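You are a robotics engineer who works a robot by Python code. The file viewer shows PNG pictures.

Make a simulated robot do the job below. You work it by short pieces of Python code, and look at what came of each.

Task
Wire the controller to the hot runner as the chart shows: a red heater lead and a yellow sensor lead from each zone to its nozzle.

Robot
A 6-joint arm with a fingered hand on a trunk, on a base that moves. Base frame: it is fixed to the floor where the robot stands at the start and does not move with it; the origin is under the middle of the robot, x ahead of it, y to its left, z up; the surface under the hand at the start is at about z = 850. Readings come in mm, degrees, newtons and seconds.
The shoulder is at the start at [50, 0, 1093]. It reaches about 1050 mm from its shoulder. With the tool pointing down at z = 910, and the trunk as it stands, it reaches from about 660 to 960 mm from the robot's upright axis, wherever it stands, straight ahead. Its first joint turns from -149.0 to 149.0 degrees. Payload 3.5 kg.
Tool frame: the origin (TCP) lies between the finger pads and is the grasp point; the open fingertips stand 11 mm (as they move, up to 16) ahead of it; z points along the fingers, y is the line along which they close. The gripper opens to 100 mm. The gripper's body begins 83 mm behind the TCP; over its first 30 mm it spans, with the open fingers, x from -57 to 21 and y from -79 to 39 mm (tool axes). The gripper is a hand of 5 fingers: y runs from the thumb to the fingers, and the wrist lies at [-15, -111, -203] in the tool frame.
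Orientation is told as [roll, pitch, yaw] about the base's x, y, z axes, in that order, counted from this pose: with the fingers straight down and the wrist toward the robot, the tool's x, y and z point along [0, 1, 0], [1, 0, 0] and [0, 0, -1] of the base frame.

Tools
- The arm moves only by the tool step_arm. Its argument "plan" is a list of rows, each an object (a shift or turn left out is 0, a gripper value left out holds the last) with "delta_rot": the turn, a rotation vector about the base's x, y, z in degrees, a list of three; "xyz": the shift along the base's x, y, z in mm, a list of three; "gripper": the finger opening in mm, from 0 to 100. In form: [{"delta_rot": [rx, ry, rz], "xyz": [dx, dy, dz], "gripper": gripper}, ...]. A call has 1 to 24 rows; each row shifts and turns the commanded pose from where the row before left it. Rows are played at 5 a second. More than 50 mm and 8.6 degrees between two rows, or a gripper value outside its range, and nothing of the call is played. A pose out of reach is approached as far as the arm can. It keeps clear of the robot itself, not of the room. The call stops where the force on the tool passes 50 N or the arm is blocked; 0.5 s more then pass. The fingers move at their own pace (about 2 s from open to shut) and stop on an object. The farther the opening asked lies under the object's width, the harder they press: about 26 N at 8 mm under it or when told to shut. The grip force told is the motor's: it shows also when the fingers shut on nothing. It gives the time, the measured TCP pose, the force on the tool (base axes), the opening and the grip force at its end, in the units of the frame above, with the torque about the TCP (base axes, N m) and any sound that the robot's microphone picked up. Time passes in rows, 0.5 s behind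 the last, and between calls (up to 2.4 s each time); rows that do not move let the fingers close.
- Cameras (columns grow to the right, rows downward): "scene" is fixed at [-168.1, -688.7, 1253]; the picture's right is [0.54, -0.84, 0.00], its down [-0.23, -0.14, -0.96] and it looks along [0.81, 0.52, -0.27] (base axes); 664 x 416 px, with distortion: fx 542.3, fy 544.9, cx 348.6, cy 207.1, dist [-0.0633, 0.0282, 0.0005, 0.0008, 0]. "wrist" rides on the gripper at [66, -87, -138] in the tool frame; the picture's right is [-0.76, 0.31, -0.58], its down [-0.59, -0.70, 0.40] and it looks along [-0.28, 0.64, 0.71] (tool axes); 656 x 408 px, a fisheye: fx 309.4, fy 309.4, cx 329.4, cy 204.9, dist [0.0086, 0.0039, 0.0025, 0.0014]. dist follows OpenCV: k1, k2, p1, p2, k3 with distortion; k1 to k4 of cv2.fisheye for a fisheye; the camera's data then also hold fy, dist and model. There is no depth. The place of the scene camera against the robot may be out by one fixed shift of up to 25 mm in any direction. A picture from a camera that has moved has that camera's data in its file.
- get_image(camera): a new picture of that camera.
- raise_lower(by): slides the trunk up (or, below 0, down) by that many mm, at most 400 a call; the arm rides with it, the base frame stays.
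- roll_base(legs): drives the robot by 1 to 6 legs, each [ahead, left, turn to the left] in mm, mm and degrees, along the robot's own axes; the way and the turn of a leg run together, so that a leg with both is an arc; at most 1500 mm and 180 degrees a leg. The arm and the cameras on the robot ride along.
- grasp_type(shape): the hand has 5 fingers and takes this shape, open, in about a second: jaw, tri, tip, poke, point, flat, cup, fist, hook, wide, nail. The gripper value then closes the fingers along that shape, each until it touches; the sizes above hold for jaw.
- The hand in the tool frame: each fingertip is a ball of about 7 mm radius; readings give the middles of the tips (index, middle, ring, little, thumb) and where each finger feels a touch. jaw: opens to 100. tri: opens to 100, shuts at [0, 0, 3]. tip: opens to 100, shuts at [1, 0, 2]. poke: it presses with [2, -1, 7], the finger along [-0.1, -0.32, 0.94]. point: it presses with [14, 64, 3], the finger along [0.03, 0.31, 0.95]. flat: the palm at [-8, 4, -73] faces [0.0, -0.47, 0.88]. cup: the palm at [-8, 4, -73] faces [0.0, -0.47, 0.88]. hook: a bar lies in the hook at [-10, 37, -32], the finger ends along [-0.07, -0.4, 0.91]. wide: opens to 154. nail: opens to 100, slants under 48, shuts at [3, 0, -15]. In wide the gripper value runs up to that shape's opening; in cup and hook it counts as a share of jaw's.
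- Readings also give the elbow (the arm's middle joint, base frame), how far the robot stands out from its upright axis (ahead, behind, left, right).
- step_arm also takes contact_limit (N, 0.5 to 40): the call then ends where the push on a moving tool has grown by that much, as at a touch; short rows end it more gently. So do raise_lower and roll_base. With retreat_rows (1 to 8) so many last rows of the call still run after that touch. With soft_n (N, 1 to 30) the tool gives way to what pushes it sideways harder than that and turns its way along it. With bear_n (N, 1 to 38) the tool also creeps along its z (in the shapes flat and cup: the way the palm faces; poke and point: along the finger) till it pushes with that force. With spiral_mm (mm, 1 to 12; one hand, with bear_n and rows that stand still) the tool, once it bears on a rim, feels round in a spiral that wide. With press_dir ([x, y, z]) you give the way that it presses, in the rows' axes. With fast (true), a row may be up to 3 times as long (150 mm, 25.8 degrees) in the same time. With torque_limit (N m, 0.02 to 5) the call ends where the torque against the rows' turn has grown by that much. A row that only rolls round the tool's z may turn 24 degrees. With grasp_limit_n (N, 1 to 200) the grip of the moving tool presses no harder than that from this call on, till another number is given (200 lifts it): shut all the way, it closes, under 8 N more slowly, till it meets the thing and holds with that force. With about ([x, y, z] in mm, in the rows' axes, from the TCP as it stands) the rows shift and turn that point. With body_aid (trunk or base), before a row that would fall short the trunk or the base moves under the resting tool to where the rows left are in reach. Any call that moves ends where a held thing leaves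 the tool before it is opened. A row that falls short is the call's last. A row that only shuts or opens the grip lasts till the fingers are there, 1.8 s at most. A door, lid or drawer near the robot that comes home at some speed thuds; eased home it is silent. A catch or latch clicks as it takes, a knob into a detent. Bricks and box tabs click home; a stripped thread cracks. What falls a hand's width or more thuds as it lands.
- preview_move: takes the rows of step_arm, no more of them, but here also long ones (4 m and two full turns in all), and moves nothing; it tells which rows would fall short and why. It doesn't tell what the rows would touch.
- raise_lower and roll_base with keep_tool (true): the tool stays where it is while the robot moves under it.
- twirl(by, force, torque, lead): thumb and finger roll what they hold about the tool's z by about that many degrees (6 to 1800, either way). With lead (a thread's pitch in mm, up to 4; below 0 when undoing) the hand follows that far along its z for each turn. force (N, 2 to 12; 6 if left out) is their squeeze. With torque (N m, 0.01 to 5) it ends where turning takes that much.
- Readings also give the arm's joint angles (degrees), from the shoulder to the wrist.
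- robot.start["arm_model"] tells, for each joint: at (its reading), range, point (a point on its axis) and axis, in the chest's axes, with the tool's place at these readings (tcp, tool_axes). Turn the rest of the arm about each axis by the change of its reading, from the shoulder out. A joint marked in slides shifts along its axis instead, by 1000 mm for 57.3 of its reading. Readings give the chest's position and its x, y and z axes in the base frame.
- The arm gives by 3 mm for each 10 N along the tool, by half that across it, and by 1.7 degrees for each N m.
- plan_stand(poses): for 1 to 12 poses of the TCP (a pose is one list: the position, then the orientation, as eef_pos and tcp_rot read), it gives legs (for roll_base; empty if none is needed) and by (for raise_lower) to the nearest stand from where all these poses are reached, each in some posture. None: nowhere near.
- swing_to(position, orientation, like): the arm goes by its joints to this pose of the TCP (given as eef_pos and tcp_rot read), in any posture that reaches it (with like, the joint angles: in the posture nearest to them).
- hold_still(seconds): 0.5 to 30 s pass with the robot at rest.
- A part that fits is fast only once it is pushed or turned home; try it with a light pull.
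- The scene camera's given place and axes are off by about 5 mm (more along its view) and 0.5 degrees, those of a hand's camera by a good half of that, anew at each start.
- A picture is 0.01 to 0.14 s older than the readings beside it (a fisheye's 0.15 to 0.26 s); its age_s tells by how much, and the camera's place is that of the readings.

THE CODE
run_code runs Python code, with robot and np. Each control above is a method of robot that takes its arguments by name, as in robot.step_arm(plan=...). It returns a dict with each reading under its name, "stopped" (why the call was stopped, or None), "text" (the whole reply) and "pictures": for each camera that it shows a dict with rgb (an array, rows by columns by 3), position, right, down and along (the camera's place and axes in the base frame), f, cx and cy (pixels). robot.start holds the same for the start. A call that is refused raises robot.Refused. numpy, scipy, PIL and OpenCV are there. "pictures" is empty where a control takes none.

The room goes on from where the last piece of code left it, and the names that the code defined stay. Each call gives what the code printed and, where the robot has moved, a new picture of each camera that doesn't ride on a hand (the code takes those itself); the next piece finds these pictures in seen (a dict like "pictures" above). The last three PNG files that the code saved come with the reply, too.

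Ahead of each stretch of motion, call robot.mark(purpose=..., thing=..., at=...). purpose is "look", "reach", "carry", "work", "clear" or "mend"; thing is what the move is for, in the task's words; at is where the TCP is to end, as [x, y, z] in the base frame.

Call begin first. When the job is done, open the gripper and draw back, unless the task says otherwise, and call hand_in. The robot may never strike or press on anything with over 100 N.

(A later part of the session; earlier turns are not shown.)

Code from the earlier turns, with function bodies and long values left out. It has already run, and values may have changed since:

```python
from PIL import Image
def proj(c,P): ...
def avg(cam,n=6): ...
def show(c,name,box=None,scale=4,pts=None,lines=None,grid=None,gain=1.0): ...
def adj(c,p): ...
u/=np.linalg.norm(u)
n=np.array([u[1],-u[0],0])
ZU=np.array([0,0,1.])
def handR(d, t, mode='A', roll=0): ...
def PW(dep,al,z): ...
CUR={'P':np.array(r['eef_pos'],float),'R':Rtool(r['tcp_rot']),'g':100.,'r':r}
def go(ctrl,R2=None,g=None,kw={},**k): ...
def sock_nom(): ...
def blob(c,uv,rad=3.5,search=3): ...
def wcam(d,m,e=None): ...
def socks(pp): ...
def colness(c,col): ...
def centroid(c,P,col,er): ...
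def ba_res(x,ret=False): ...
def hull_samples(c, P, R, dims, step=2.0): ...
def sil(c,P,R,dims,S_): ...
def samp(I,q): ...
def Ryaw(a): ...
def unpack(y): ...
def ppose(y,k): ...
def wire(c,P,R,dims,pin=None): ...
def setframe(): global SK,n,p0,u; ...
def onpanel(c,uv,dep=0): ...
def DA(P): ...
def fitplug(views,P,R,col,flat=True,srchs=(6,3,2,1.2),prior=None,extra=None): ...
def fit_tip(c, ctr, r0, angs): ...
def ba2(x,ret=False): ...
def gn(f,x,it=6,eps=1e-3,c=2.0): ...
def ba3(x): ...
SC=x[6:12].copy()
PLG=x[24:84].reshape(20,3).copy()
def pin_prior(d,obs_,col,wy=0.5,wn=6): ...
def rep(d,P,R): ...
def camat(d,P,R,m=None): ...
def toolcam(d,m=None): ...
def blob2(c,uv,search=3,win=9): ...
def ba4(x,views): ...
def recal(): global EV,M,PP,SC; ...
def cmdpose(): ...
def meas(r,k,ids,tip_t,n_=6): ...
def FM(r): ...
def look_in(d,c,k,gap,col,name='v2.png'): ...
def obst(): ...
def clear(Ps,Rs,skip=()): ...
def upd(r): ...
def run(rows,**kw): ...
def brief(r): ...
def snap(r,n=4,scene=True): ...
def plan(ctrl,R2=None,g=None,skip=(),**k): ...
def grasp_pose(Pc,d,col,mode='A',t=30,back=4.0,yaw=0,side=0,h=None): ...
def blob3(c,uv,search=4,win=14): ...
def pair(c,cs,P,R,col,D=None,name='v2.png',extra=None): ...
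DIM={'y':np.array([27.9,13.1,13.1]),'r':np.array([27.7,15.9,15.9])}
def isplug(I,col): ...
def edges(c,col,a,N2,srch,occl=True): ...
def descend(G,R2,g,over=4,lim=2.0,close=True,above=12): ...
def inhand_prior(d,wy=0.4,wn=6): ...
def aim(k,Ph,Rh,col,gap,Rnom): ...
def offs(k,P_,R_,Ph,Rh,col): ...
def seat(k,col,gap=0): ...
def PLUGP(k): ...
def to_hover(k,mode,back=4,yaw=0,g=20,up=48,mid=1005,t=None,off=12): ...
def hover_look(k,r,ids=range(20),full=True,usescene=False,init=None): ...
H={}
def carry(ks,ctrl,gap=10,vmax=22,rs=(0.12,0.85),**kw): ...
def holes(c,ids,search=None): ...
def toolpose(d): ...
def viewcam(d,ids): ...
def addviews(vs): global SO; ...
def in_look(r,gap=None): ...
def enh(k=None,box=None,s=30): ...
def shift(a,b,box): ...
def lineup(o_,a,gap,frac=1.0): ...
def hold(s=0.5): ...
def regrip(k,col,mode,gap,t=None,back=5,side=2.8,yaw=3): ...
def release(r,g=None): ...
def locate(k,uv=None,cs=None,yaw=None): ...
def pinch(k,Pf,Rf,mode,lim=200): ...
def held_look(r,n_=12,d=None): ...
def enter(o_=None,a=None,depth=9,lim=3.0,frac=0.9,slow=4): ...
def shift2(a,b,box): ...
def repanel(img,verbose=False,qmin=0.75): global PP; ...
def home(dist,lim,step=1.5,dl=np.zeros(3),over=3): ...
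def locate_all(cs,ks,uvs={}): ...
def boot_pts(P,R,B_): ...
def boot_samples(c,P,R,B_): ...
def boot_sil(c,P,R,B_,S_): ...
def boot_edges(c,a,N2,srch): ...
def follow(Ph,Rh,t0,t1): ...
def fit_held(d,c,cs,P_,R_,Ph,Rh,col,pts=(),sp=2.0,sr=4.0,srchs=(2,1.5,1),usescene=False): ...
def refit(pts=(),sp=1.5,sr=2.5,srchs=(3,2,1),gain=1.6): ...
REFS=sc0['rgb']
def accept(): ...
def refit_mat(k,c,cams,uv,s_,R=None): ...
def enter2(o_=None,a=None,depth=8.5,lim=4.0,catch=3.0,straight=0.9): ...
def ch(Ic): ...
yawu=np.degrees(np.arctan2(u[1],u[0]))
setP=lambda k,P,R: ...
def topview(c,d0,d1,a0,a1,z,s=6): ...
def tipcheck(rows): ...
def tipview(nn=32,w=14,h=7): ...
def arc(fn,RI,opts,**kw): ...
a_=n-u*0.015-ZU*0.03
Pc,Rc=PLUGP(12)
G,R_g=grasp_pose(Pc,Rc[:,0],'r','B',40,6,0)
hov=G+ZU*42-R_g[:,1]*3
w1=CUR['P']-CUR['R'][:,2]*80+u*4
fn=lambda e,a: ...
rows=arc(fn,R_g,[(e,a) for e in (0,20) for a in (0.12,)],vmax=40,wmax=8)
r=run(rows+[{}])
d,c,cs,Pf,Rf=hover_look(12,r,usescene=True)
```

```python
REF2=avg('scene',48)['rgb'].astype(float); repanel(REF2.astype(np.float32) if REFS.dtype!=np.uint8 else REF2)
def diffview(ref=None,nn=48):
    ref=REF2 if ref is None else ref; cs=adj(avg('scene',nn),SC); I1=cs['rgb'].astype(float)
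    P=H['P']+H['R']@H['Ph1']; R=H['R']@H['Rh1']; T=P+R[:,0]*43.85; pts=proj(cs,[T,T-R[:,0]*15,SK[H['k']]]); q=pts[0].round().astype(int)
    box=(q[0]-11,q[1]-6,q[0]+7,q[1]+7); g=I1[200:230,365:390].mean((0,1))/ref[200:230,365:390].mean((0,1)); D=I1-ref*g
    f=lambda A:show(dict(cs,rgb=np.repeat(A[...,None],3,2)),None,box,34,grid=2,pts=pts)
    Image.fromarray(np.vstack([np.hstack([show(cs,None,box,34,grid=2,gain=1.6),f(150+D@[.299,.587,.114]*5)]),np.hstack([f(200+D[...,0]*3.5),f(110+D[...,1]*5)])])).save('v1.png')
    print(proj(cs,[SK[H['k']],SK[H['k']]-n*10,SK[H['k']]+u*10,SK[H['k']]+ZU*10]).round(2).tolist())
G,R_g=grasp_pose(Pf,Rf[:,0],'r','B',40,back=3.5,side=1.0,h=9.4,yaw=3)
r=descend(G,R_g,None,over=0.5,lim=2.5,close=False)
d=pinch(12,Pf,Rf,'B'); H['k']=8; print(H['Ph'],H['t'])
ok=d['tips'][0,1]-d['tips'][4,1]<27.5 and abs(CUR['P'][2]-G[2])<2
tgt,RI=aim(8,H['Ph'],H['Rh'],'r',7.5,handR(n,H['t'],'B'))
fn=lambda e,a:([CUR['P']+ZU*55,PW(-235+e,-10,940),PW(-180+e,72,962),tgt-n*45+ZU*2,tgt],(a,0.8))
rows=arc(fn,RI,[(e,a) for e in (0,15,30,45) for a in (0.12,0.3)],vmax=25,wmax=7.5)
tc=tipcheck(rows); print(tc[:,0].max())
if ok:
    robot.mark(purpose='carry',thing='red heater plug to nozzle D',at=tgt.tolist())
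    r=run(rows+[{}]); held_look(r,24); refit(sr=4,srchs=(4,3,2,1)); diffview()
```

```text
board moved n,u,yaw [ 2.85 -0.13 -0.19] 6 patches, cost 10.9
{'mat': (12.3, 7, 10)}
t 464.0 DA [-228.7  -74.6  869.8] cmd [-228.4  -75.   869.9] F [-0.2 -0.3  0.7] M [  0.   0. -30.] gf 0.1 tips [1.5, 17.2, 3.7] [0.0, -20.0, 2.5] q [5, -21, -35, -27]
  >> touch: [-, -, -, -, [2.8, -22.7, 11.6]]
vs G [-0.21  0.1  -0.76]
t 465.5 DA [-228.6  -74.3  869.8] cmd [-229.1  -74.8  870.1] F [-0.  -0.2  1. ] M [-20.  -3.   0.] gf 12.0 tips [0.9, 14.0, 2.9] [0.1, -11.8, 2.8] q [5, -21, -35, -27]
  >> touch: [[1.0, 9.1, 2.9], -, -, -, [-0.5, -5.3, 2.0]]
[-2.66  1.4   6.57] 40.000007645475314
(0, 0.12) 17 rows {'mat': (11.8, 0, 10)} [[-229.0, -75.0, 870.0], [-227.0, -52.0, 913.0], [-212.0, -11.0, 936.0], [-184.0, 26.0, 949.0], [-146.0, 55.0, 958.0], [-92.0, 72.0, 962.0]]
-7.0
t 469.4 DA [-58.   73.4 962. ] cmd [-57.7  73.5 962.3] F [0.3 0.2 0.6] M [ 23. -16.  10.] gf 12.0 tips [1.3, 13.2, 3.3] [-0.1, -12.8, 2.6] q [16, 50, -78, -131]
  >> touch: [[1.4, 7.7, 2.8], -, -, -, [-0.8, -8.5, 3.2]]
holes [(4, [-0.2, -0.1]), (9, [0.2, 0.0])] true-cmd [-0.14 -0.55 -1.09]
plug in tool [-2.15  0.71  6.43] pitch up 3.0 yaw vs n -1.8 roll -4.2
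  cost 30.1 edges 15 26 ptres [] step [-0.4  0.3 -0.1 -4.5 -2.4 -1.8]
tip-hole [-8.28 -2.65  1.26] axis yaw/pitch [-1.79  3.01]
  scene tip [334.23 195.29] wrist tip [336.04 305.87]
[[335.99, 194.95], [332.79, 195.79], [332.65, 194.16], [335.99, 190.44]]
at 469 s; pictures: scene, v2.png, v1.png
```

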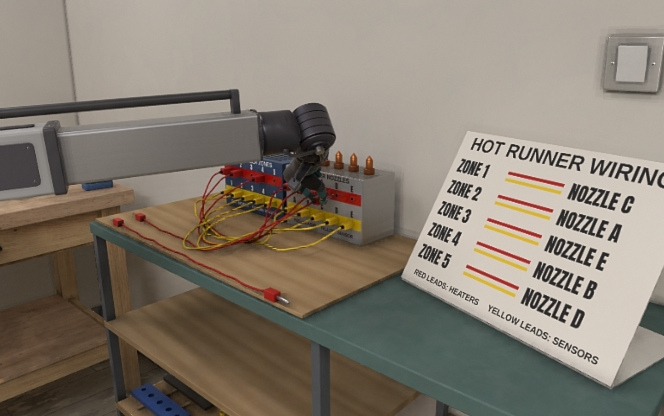

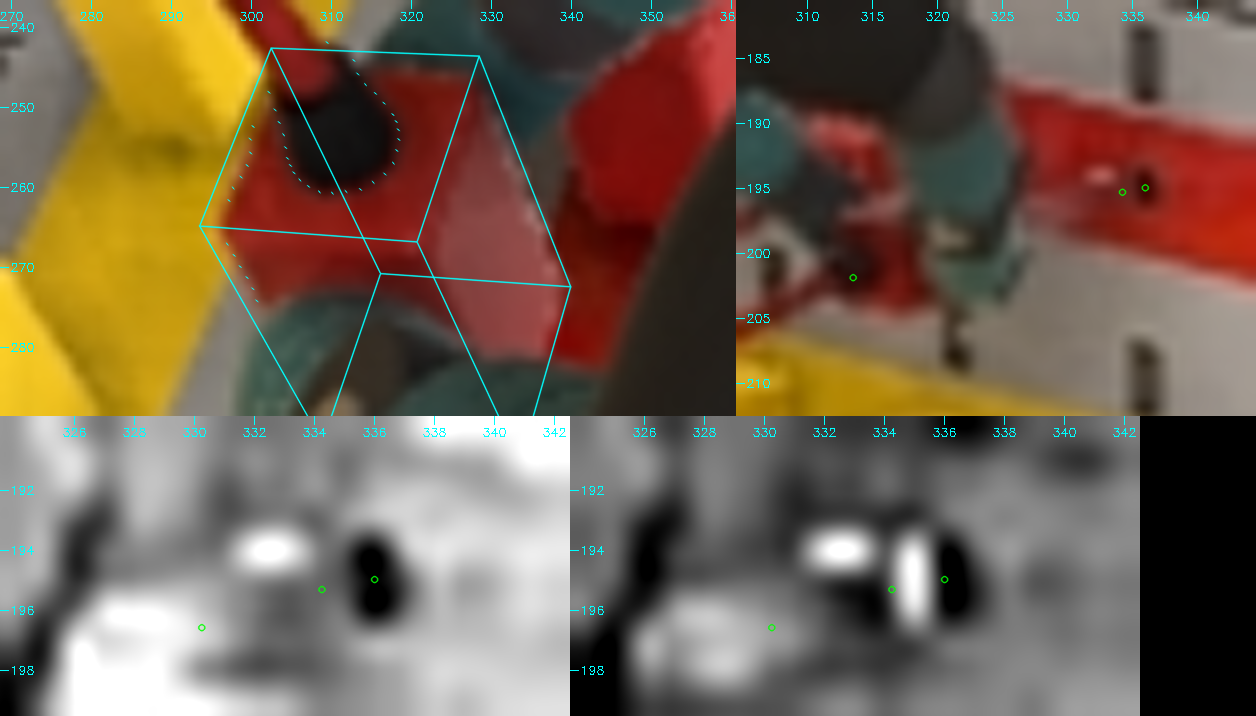

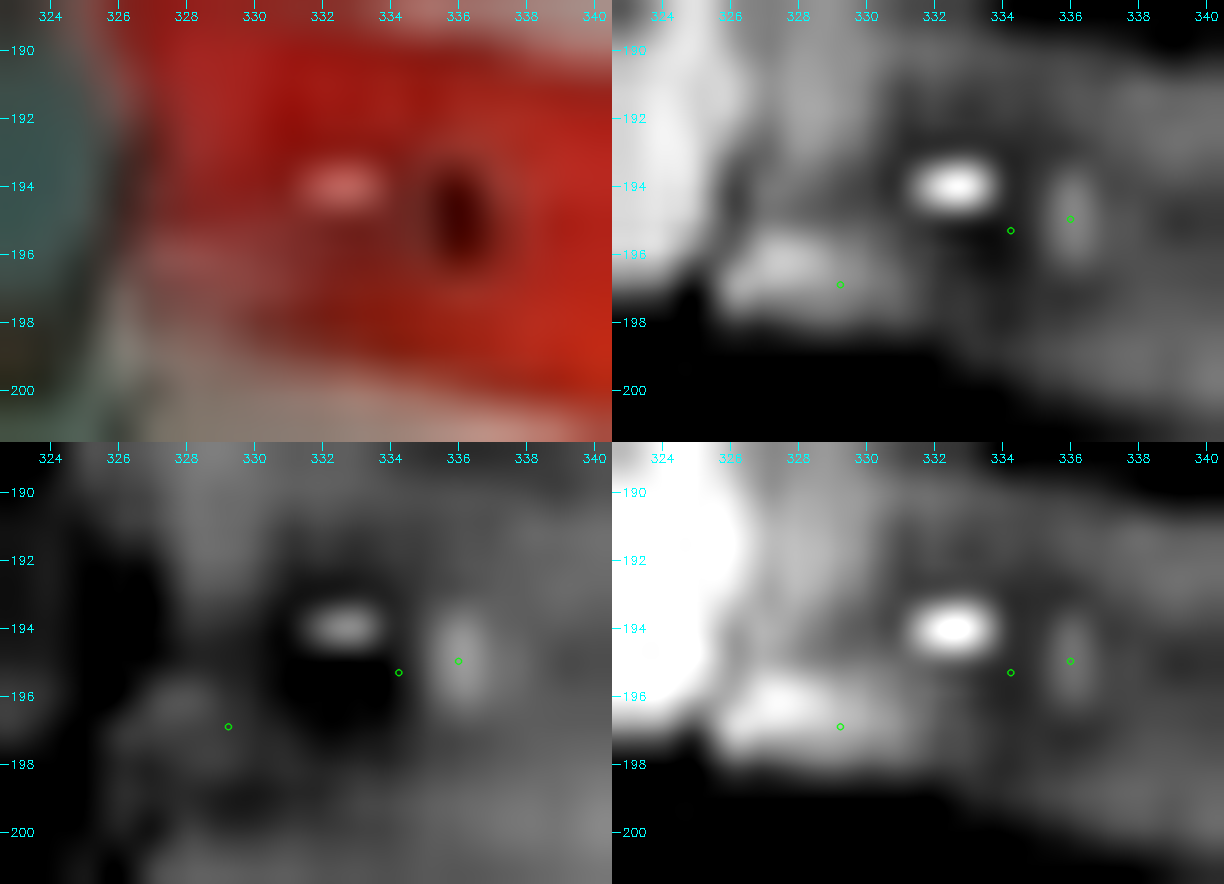

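```python
a_=n-u*0.02+ZU*0.025
r=enter2([-8.2,-1.6,1.8],a=a_,depth=13,lim=4.5); r=hold(); in_look(r)
```

```text
t 472.1 DA [-37.   76.  961.8] cmd [-36.3  74.6 961.3] F [-2.3 -0.6 -0.2] M [18. 13.  0.] gf 22.4 tips [1.3, 13.2, 3.3] [-0.5, -13.8, 1.7] q [17, 50, -78, -131]
  >> touch: [[1.2, 9.2, 2.8], -, -, -, [-0.6, -6.7, 2.4]]
t 472.6 DA [-36.9  75.9 961.3] cmd [-36.3  74.7 961.2] F [-2.7  0.2 -0. ] M [ 8. 12. 40.] gf 26.1 tips [0.9, 11.9, 2.7] [-0.5, -13.8, 1.7] q [17, 50, -78, -131]
  >> touch: [[1.5, 7.9, 2.8], -, -, -, [0.0, -8.8, 2.3]]
holes 1 gap by hand 17.3 body off axis [ 0.48 -1.88]
at 473 s; pictures: scene, v2.png
```

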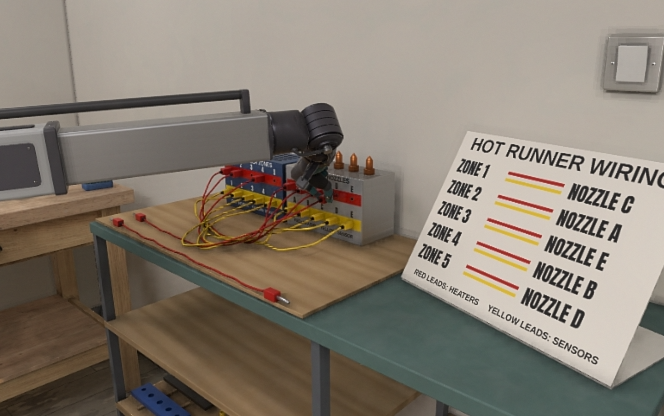

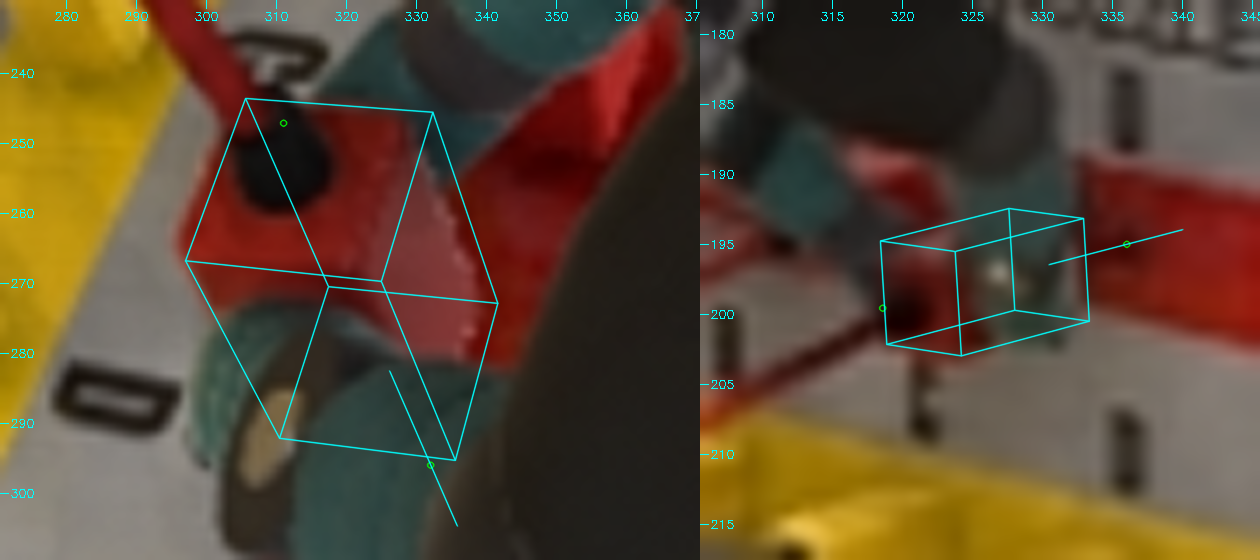

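```python
r=home(23.5,19,step=1.8,dl=-u*0.3+ZU*1.3,over=3)
if 'snap' in r['text']:
    r=release(r); in_look(r,0)
    cs=adj(avg('scene',24),SC)
    L=wire(cs,*PLUGP(2),DIM['r'],30)+wire(cs,*PLUGP(0),DIM['r'],30)
    Image.fromarray(show(cs,None,(100,190,220,260),10,grid=5,gain=1.25,lines=L)).save('v1.png')
else:
    r=hold(); in_look(r)
```

```text
t 475.5 DA [-16.2  74.7 963.3] cmd [-12.2  74.4 962.5] F [-11.1   0.9  -2.2] M [ 13.  43. -30.] gf 25.9 tips [2.1, 11.7, 2.9] [0.9, -11.6, 1.4] q [18, 50, -77, -130]
  >> touch: [[2.6, 8.4, 3.2], -, -, -, [1.8, -7.6, 2.4]]
  >> heard: snap
t 477.5 DA [-19.9  73.3 962.2] cmd [-19.6  73.2 962.5] F [-0.6 -0.3  0.3] M [-20.  -3. -20.] gf 0.0 tips [1.2, 21.5, 3.7] [-0.2, -21.6, 2.2] q [18, 50, -77, -131]
holes 1 gap by hand -0.1 body off axis [-1.44 -0.21]
at 477 s; pictures: scene, v2.png, v1.png
```

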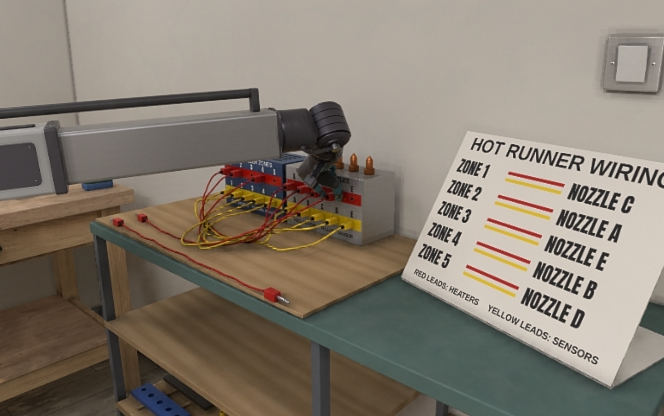

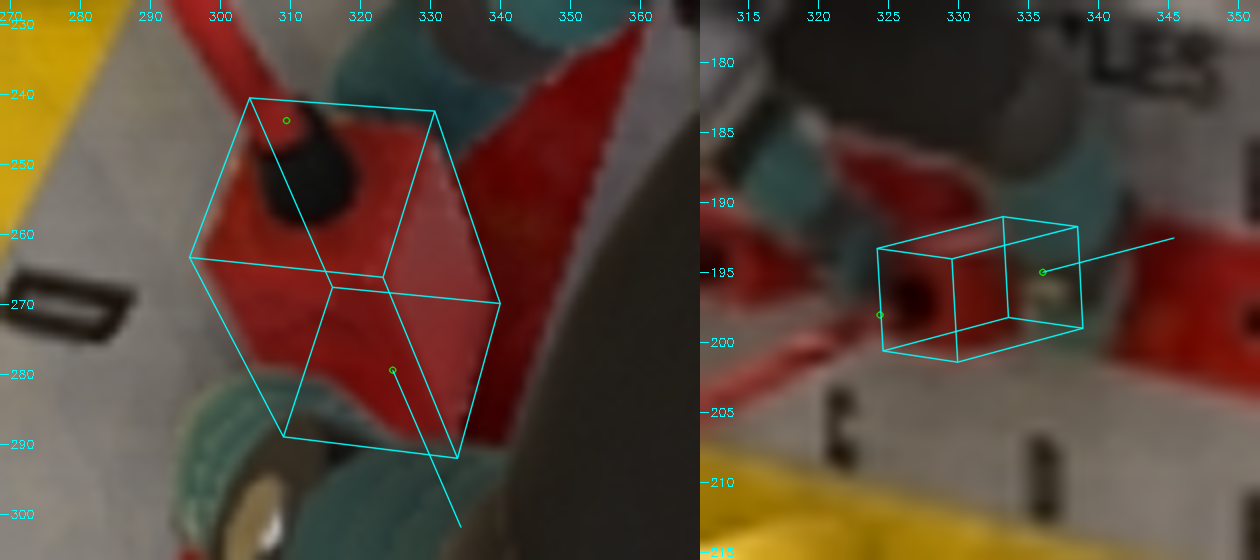

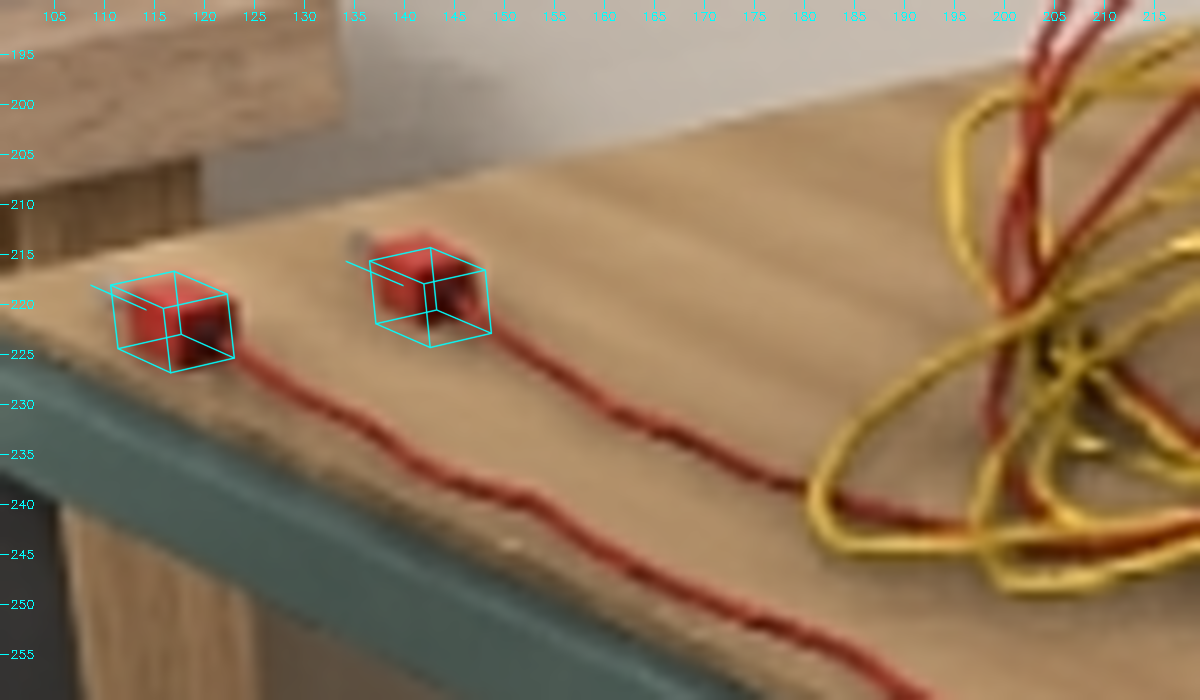

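```python
locate(2,(141.6,217.5),cs); PLG[2,2]=yawu-2
rows,G=to_hover(2,'A',back=18,g=23,up=52,off=13,mid=1030)
robot.mark(purpose='reach',thing='left plug of the fourth red heater lead',at=(G+u*14).tolist())
r=run(rows+[{}]); d,c,cs,Pf,Rf=hover_look(2,r)
```

```text
2 [-230.04  510.96  866.75] yaw 79.0 17 3.1
18 rows; every row is in reach {'p7': (13.4, 0, 0), 'p8': (0.7, 0, 1)} hover [-243.69  491.81  923.57]
t 482.2 DA [-242.9  492.7  922.5] cmd [-243.6  492.   923.4] F [-0. -1.  0.] M [ 20. -57.   0.] gf 0.1 tips [1.1, 17.6, 4.2] [0.5, -20.1, 2.1] q [2, 19, -47, 18]
plug [-230.36  514.17  866.75] moved [ 0.23  3.21 -1.46] cost 7.8 51
at 482 s; pictures: scene, v1.png
```

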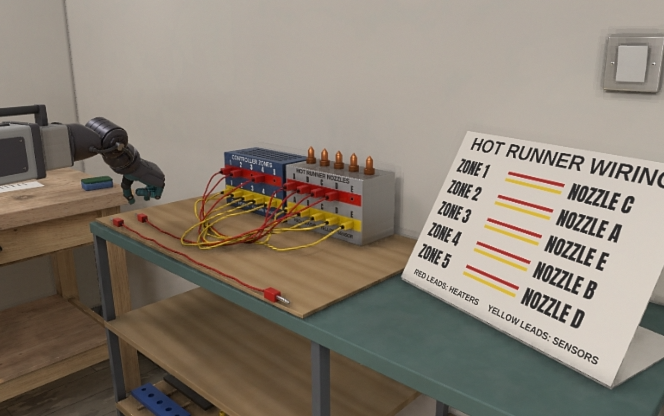

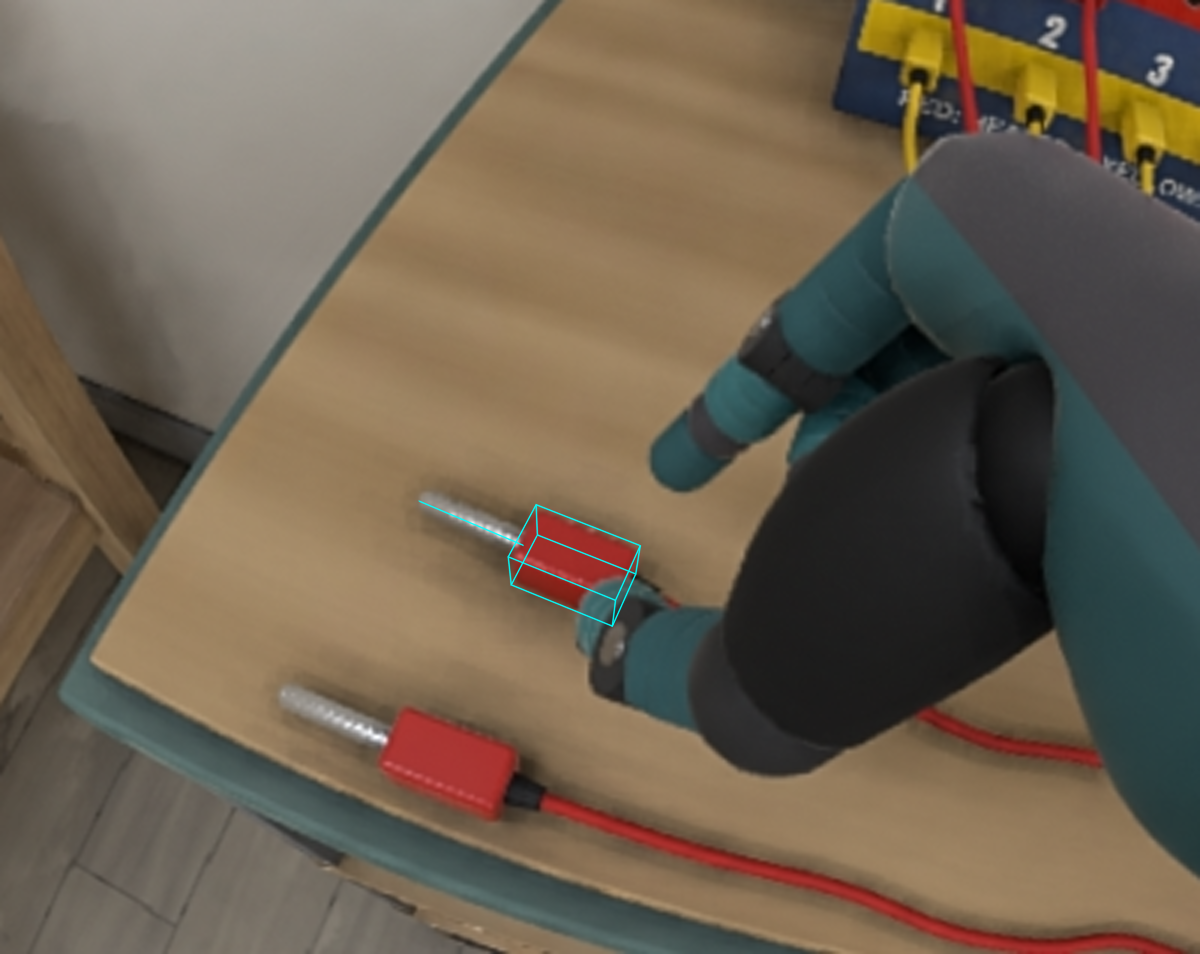

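```python
setP(0,*refit_mat(0,c,[c],(100+279/3,90+692/3),43.85))
REF2=avg('scene',32)['rgb'].astype(float)
G,R_g=grasp_pose(Pf,Rf[:,0],'r','A',30,back=3.5,side=0.8,h=9.8,yaw=0)
r=descend(G,R_g,None,over=0.5,lim=3.0,close=False)
d=pinch(2,Pf,Rf,'A')
ok=d['tips'][0,1]-d['tips'][4,1]<27.5 and abs(CUR['P'][2]-G[2])<2
tgt,RI=aim(4,H['Ph'],H['Rh'],'r',7,handR(n,H['t'],'A')); H['k']=4
fn=lambda e,a:([CUR['P']+ZU*70,PW(-250+e,450,960),PW(-210+e,295,985),tgt-n*50+ZU*6,tgt],(a,0.75))
rows=arc(fn,RI,[(e,a) for e in (0,15,30,45) for a in (0.12,0.25)],vmax=25,wmax=7.5)
tc=tipcheck(rows); print(tc[::2].tolist(),tc[:,0].max())
if ok:
    robot.mark(purpose='carry',thing='red heater plug to zone 5',at=tgt.tolist())
    r=run(rows+[{}]); held_look(r,20); refit(); tipview()
```

```text
plug [-288.04  523.16  866.75] moved [ 0.2   0.28 -0.18] cost 5.5 64
{'mat': (14.6, 8, 10)}
t 485.5 DA [-231.3  508.   872.4] cmd [-231.6  509.1  870.8] F [ 0.8 -0.2  0.6] M [ -5.  30. -20.] gf 0.1 tips [1.1, 17.6, 4.2] [0.5, -20.1, 2.1] q [3, 17, -40, 20]
  >> touch: [-, -, -, -, [-4.6, -20.8, 12.1]]
vs G [-0.09 -0.02 -0.58]
t 487.0 DA [-231.2  508.1  872.5] cmd [-231.6  509.2  871.5] F [ 0.1 -0.1  0.1] M [  6.  21. -10.] gf 15.7 tips [4.5, 11.9, 3.1] [-1.3, -11.3, 2.8] q [3, 17, -40, 20]
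  >> touch: [[2.9, 9.5, 3.7], -, -, -, [0.1, -7.0, 2.6]]
plug in tool [3.41 0.5  5.32] pitch up 31.1 yaw vs n 5.0 roll 2.1
  cost 4.4 edges 37 0 ptres [] step [ 1.3 -0.1 -1.9  2.1 -1.1 -3.6]
(0, 0.12) 19 rows {'p3': (16.1, 19, 1), 'mat': (14.7, 0, 10)} [[-232.0, 509.0, 872.0], [-234.0, 488.0, 922.0], [-227.0, 440.0, 948.0], [-209.0, 388.0, 962.0], [-180.0, 341.0, 969.0], [-136.0, 303.0, 970.0], [-67.0, 281.0, 963.0]]
[[-232.0, 558.0, 879.0], [-229.0, 537.0, 918.0], [-214.0, 503.0, 938.0], [-195.0, 463.0, 950.0], [-172.0, 421.0, 959.0], [-146.0, 378.0, 964.0], [-119.0, 337.0, 967.0], [-87.0, 302.0, 967.0], [-42.0, 283.0, 963.0], [-7.0, 280.0, 959.0]] -7.0
t 491.3 DA [-57.2 280.3 960.8] cmd [-56.2 281.  960.9] F [ 0.2  0.1 -0.1] M [ 8. 12. 30.] gf 25.7 tips [1.2, 13.7, 2.4] [-0.6, -10.3, 1.9] q [13, -44, -78, 120]
  >> touch: [[1.9, 11.1, 3.2], -, -, -, [-1.2, -5.0, 1.8]]
holes [(2, [-0.5, 0.0]), (4, [0.5, 0.1])] true-cmd [ 0.05 -2.34  0.09]
plug in tool [4.05 2.55 6.66] pitch up 3.4 yaw vs n -6.6 roll -1.3
  cost 8.5 edges 39 0 ptres [] step [ 2.7 -0.9 -0.8  0.2 -3.5  1.4]
tip-hole [-5.95 -9.14  1.32] axis yaw/pitch [-6.55  3.36]
  scene tip [274.88 180.82] wrist tip [243.86 231.61]
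[[274.3205181579721, 180.36638349261233], [271.11817123237176, 181.03996009154656], [271.6348052844977, 179.73164570526734], [274.1998398589623, 176.2893528031697]]
at 492 s; pictures: scene, v2.png, v1.png
```

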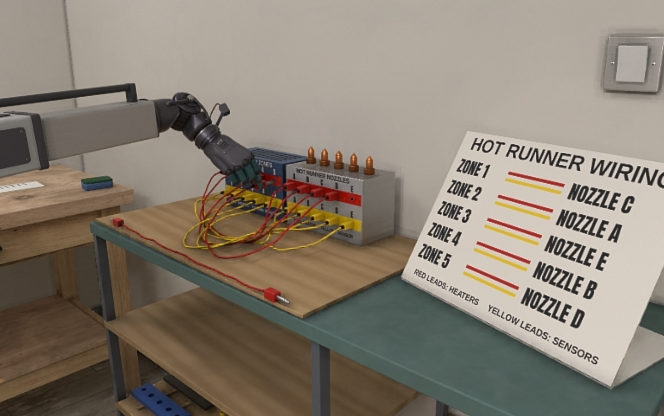

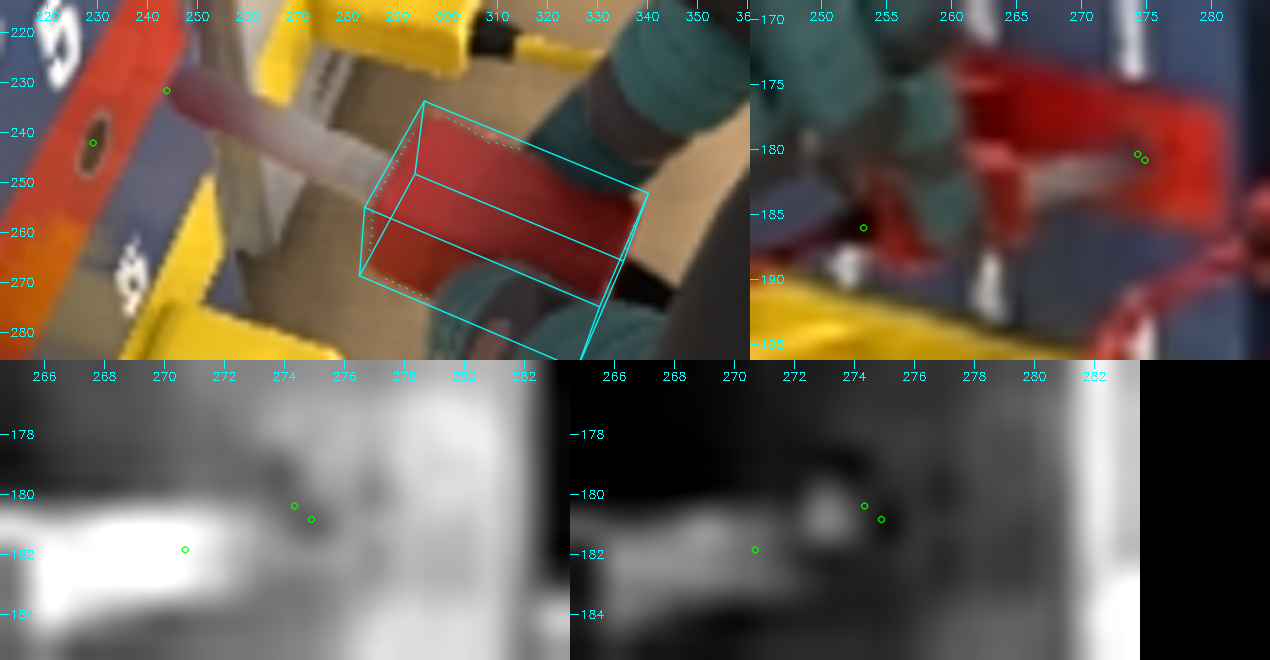

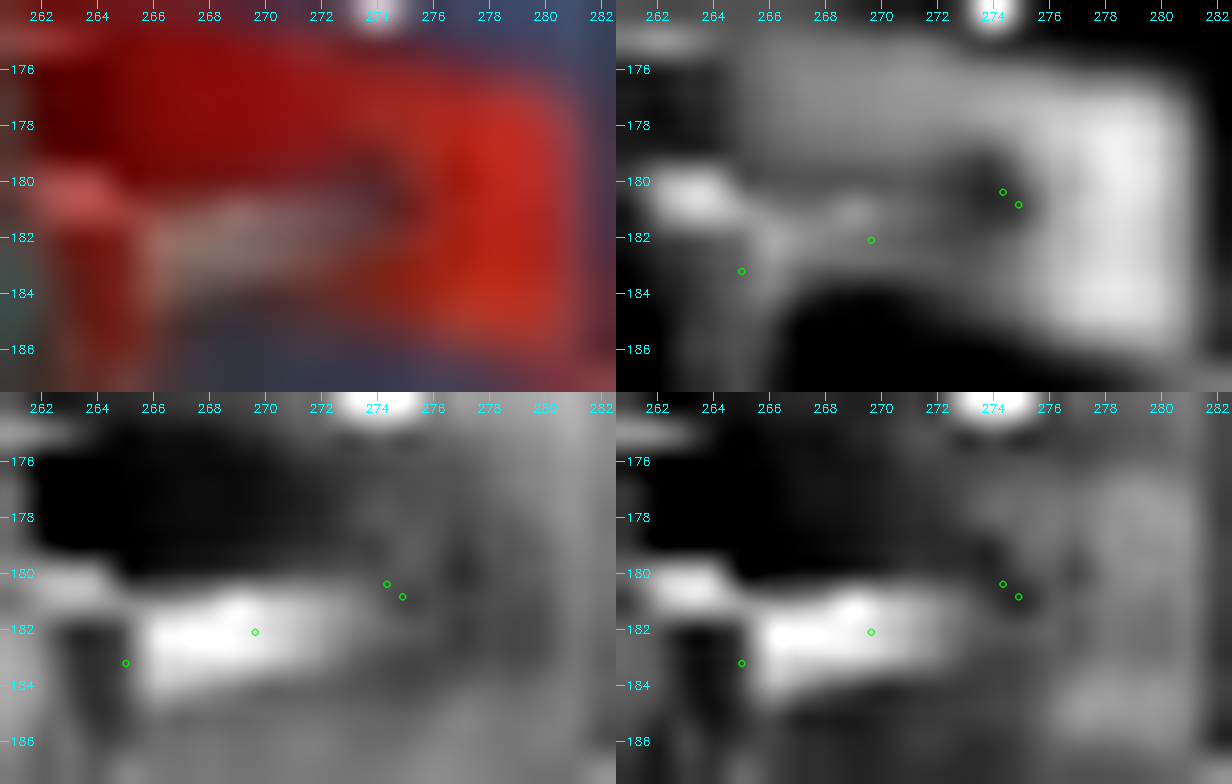

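```python
refit([('w','tip',(244.0,230.8),.5)]); o=H['o'].copy(); accept()
dl=-u*o[1]-ZU*o[2]+n*(-o[0]-3.5)
robot.mark(purpose='work',thing='red heater plug into zone 5',at=(CUR['P']+dl+n*33).tolist())
r=run([{'xyz':(dl/3).tolist()}]*3+[{}]); held_look(r,20); refit(); tipview()
```

```text
plug in tool [4.03 2.56 6.8 ] pitch up 4.1 yaw vs n -6.8 roll -1.5
  cost 10.2 edges 39 0 ptres [[-0.1, 0.1]] step [ 2.7 -1.  -1.   0.1 -4.2  1.2]
tip-hole [-5.96 -9.35  1.75] axis yaw/pitch [-6.79  4.1 ]
  scene tip [274.93 180.65] wrist tip [243.93 230.93]
t 492.7 DA [-52.9 290.4 959.8] cmd [-54.1 289.8 958.8] F [ 0.8 -0.5  0. ] M [20.  3. 10.] gf 26.0 tips [1.2, 13.7, 2.4] [3.6, -10.1, 1.4] q [14, -45, -78, 120]
  >> touch: [[0.5, 10.1, 2.5], -, -, -, [1.7, -5.9, 2.1]]
holes [(2, [-0.6, -0.1]), (4, [0.4, 0.2])] true-cmd [ 0.28 -3.7   0.92]
plug in tool [4.4  2.72 7.19] pitch up 3.8 yaw vs n -9.9 roll -2.2
  cost 4.6 edges 39 0 ptres [] step [-0.7  0.9 -1.4  0.3  0.2  5.4]
tip-hole [-3.42 -4.37  0.13] axis yaw/pitch [-9.86  3.77]
  scene tip [274.41 180.82] wrist tip [245.38 228.06]
[[274.3205181579721, 180.36638349261233], [271.11817123237176, 181.03996009154656], [271.6348052844977, 179.73164570526734], [274.1998398589623, 176.2893528031697]]
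at 493 s; pictures: scene, v2.png, v1.png
```

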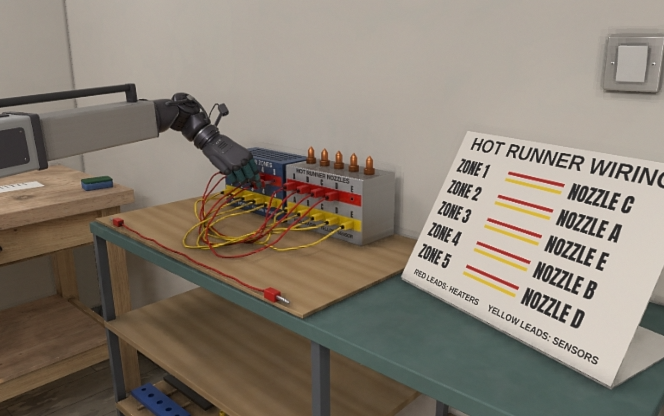

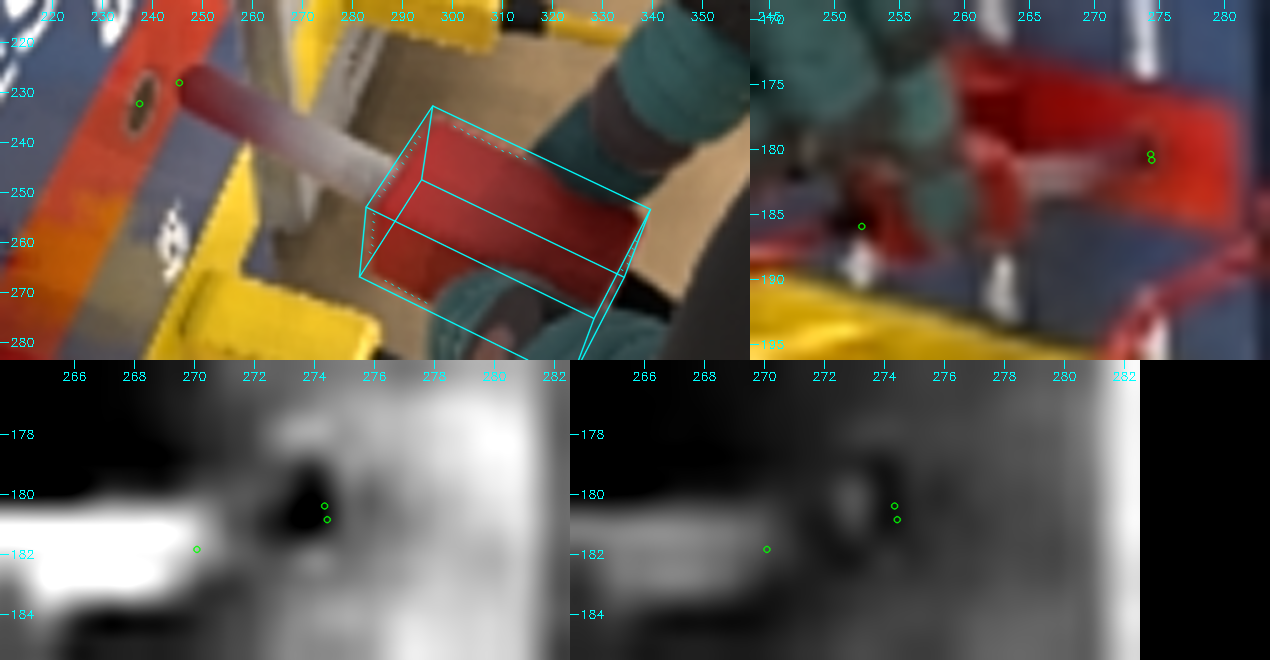

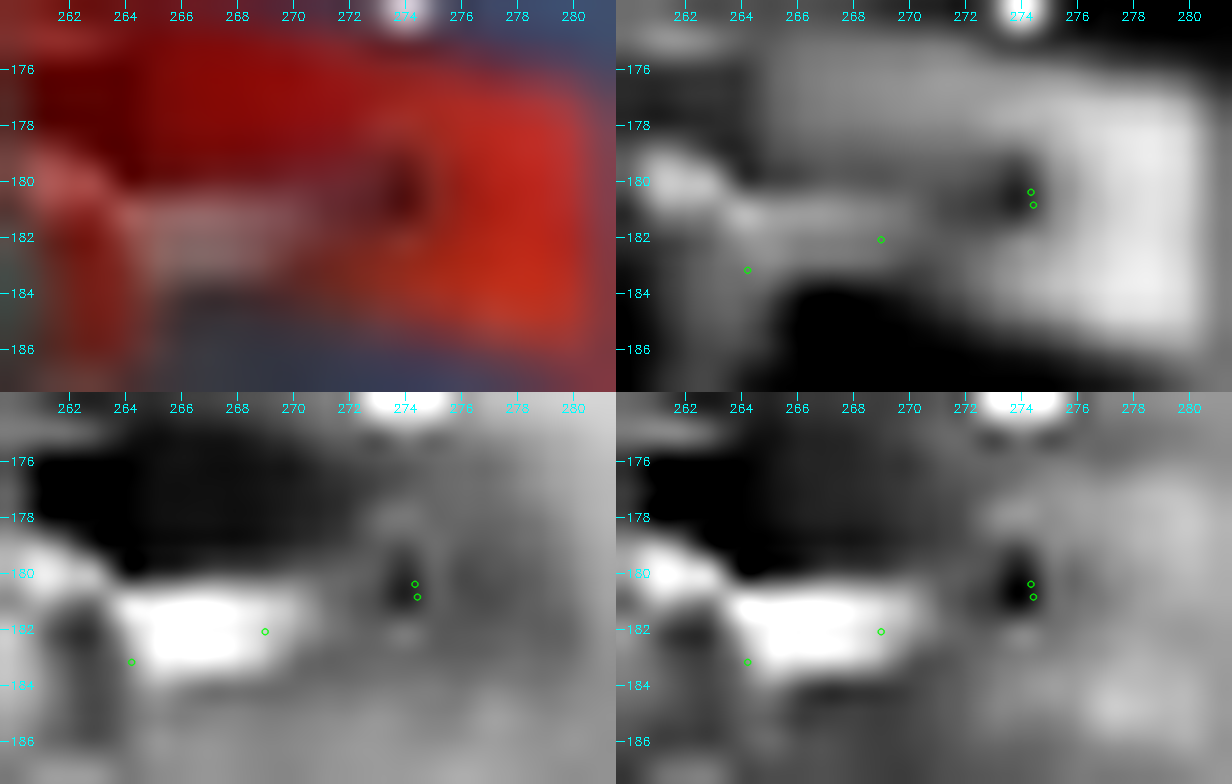

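```python
r=enter2([-3.4,-3.7,0.5],depth=13,lim=4.5,catch=2.5); r=hold(); in_look(r)
```

```text
t 495.8 DA [-38.3 285.6 961.5] cmd [-39.6 286.3 961.3] F [-2.5 -1.   0.1] M [ 15. -28. -70.] gf 25.8 tips [1.2, 13.7, 2.4] [-1.0, -9.9, 2.4] q [14, -45, -78, 120]
  >> touch: [[1.5, 11.1, 3.9], -, -, -, [0.0, -4.4, 2.2]]
  >> stopped in row 11: the force on the tool changed by as much as was asked; the commanded pose now lies on the r
t 496.3 DA [-38.3 285.8 961.5] cmd [-39.6 286.3 961.3] F [-1.7 -1.9  1. ] M [-21.   6. -60.] gf 26.4 tips [1.2, 13.7, 2.4] [-1.0, -9.9, 2.4] q [14, -45, -78, 120]
  >> touch: [[0.9, 11.0, 3.6], -, -, -, [0.0, -5.2, 2.3]]
holes 1 gap by hand 18.1 body off axis [ 0.63 -1.5 ]
at 496 s; pictures: scene, v2.png
```

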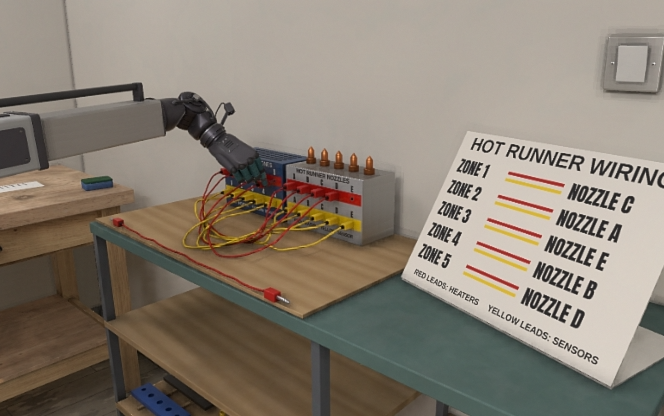

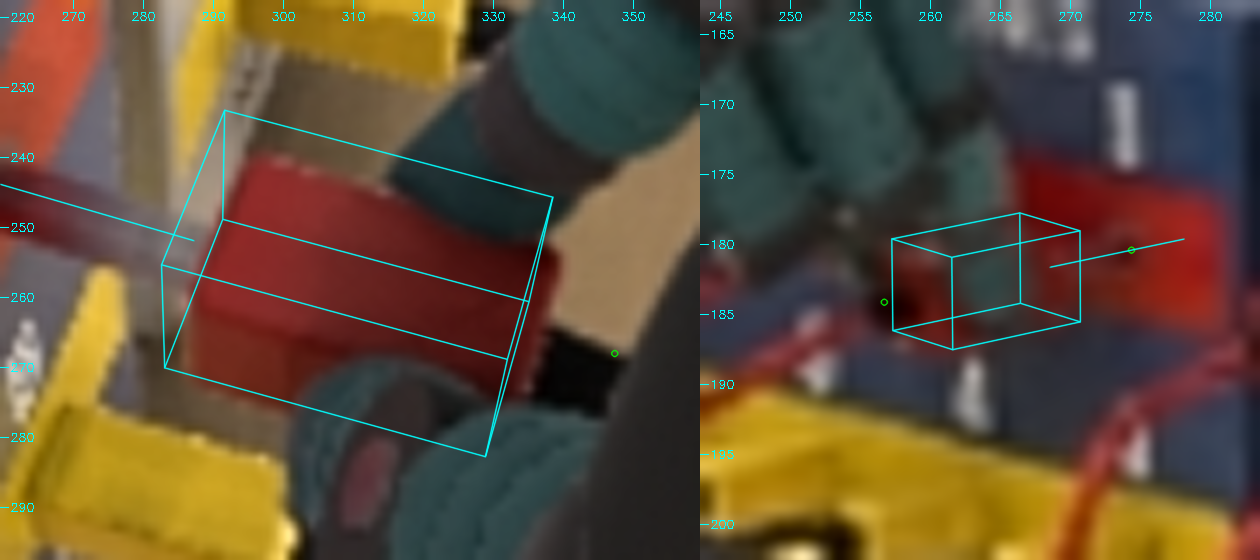

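```python
r=home(25,19,step=1.8,dl=-u*0.8+ZU*1.1,over=3)
if 'snap' in r['text']:
    r=release(r); in_look(r,0)
    cs=adj(avg('scene',24),SC); locate(10,None,cs)
    L=wire(cs,*PLUGP(10),DIM['r'],30)+wire(cs,*PLUGP(0),DIM['r'],30)
    Image.fromarray(show(cs,None,(100,150,390,310),5,grid=10,gain=1.25,lines=L)).save('v1.png')
else:
    r=hold(); in_look(r)
```

```text
t 499.3 DA [-18.5 285.  963.2] cmd [-14.5 285.2 962.5] F [-12.7  -2.2   0.4] M [ -9.  49. -60.] gf 26.2 tips [0.7, 14.3, 3.3] [-0.2, -9.4, 2.6] q [16, -44, -78, 120]
  >> touch: [[0.0, 10.6, 3.4], -, -, -, [-0.8, -5.2, 1.4]]
  >> heard: snap
t 501.3 DA [-21.1 281.6 963. ] cmd [-22.1 282.3 962.4] F [ 0.  -0.1  0. ] M [  3.  41. -40.] gf 0.1 tips [0.1, 21.3, 3.2] [-0.1, -21.6, 1.9] q [15, -44, -78, 120]
holes 0 gap by hand 0.1 body off axis [-1.2   0.08]
10 [-295.52  -57.66  866.75] yaw -101.7 24 5.4
at 501 s; pictures: scene, v2.png, v1.png
```

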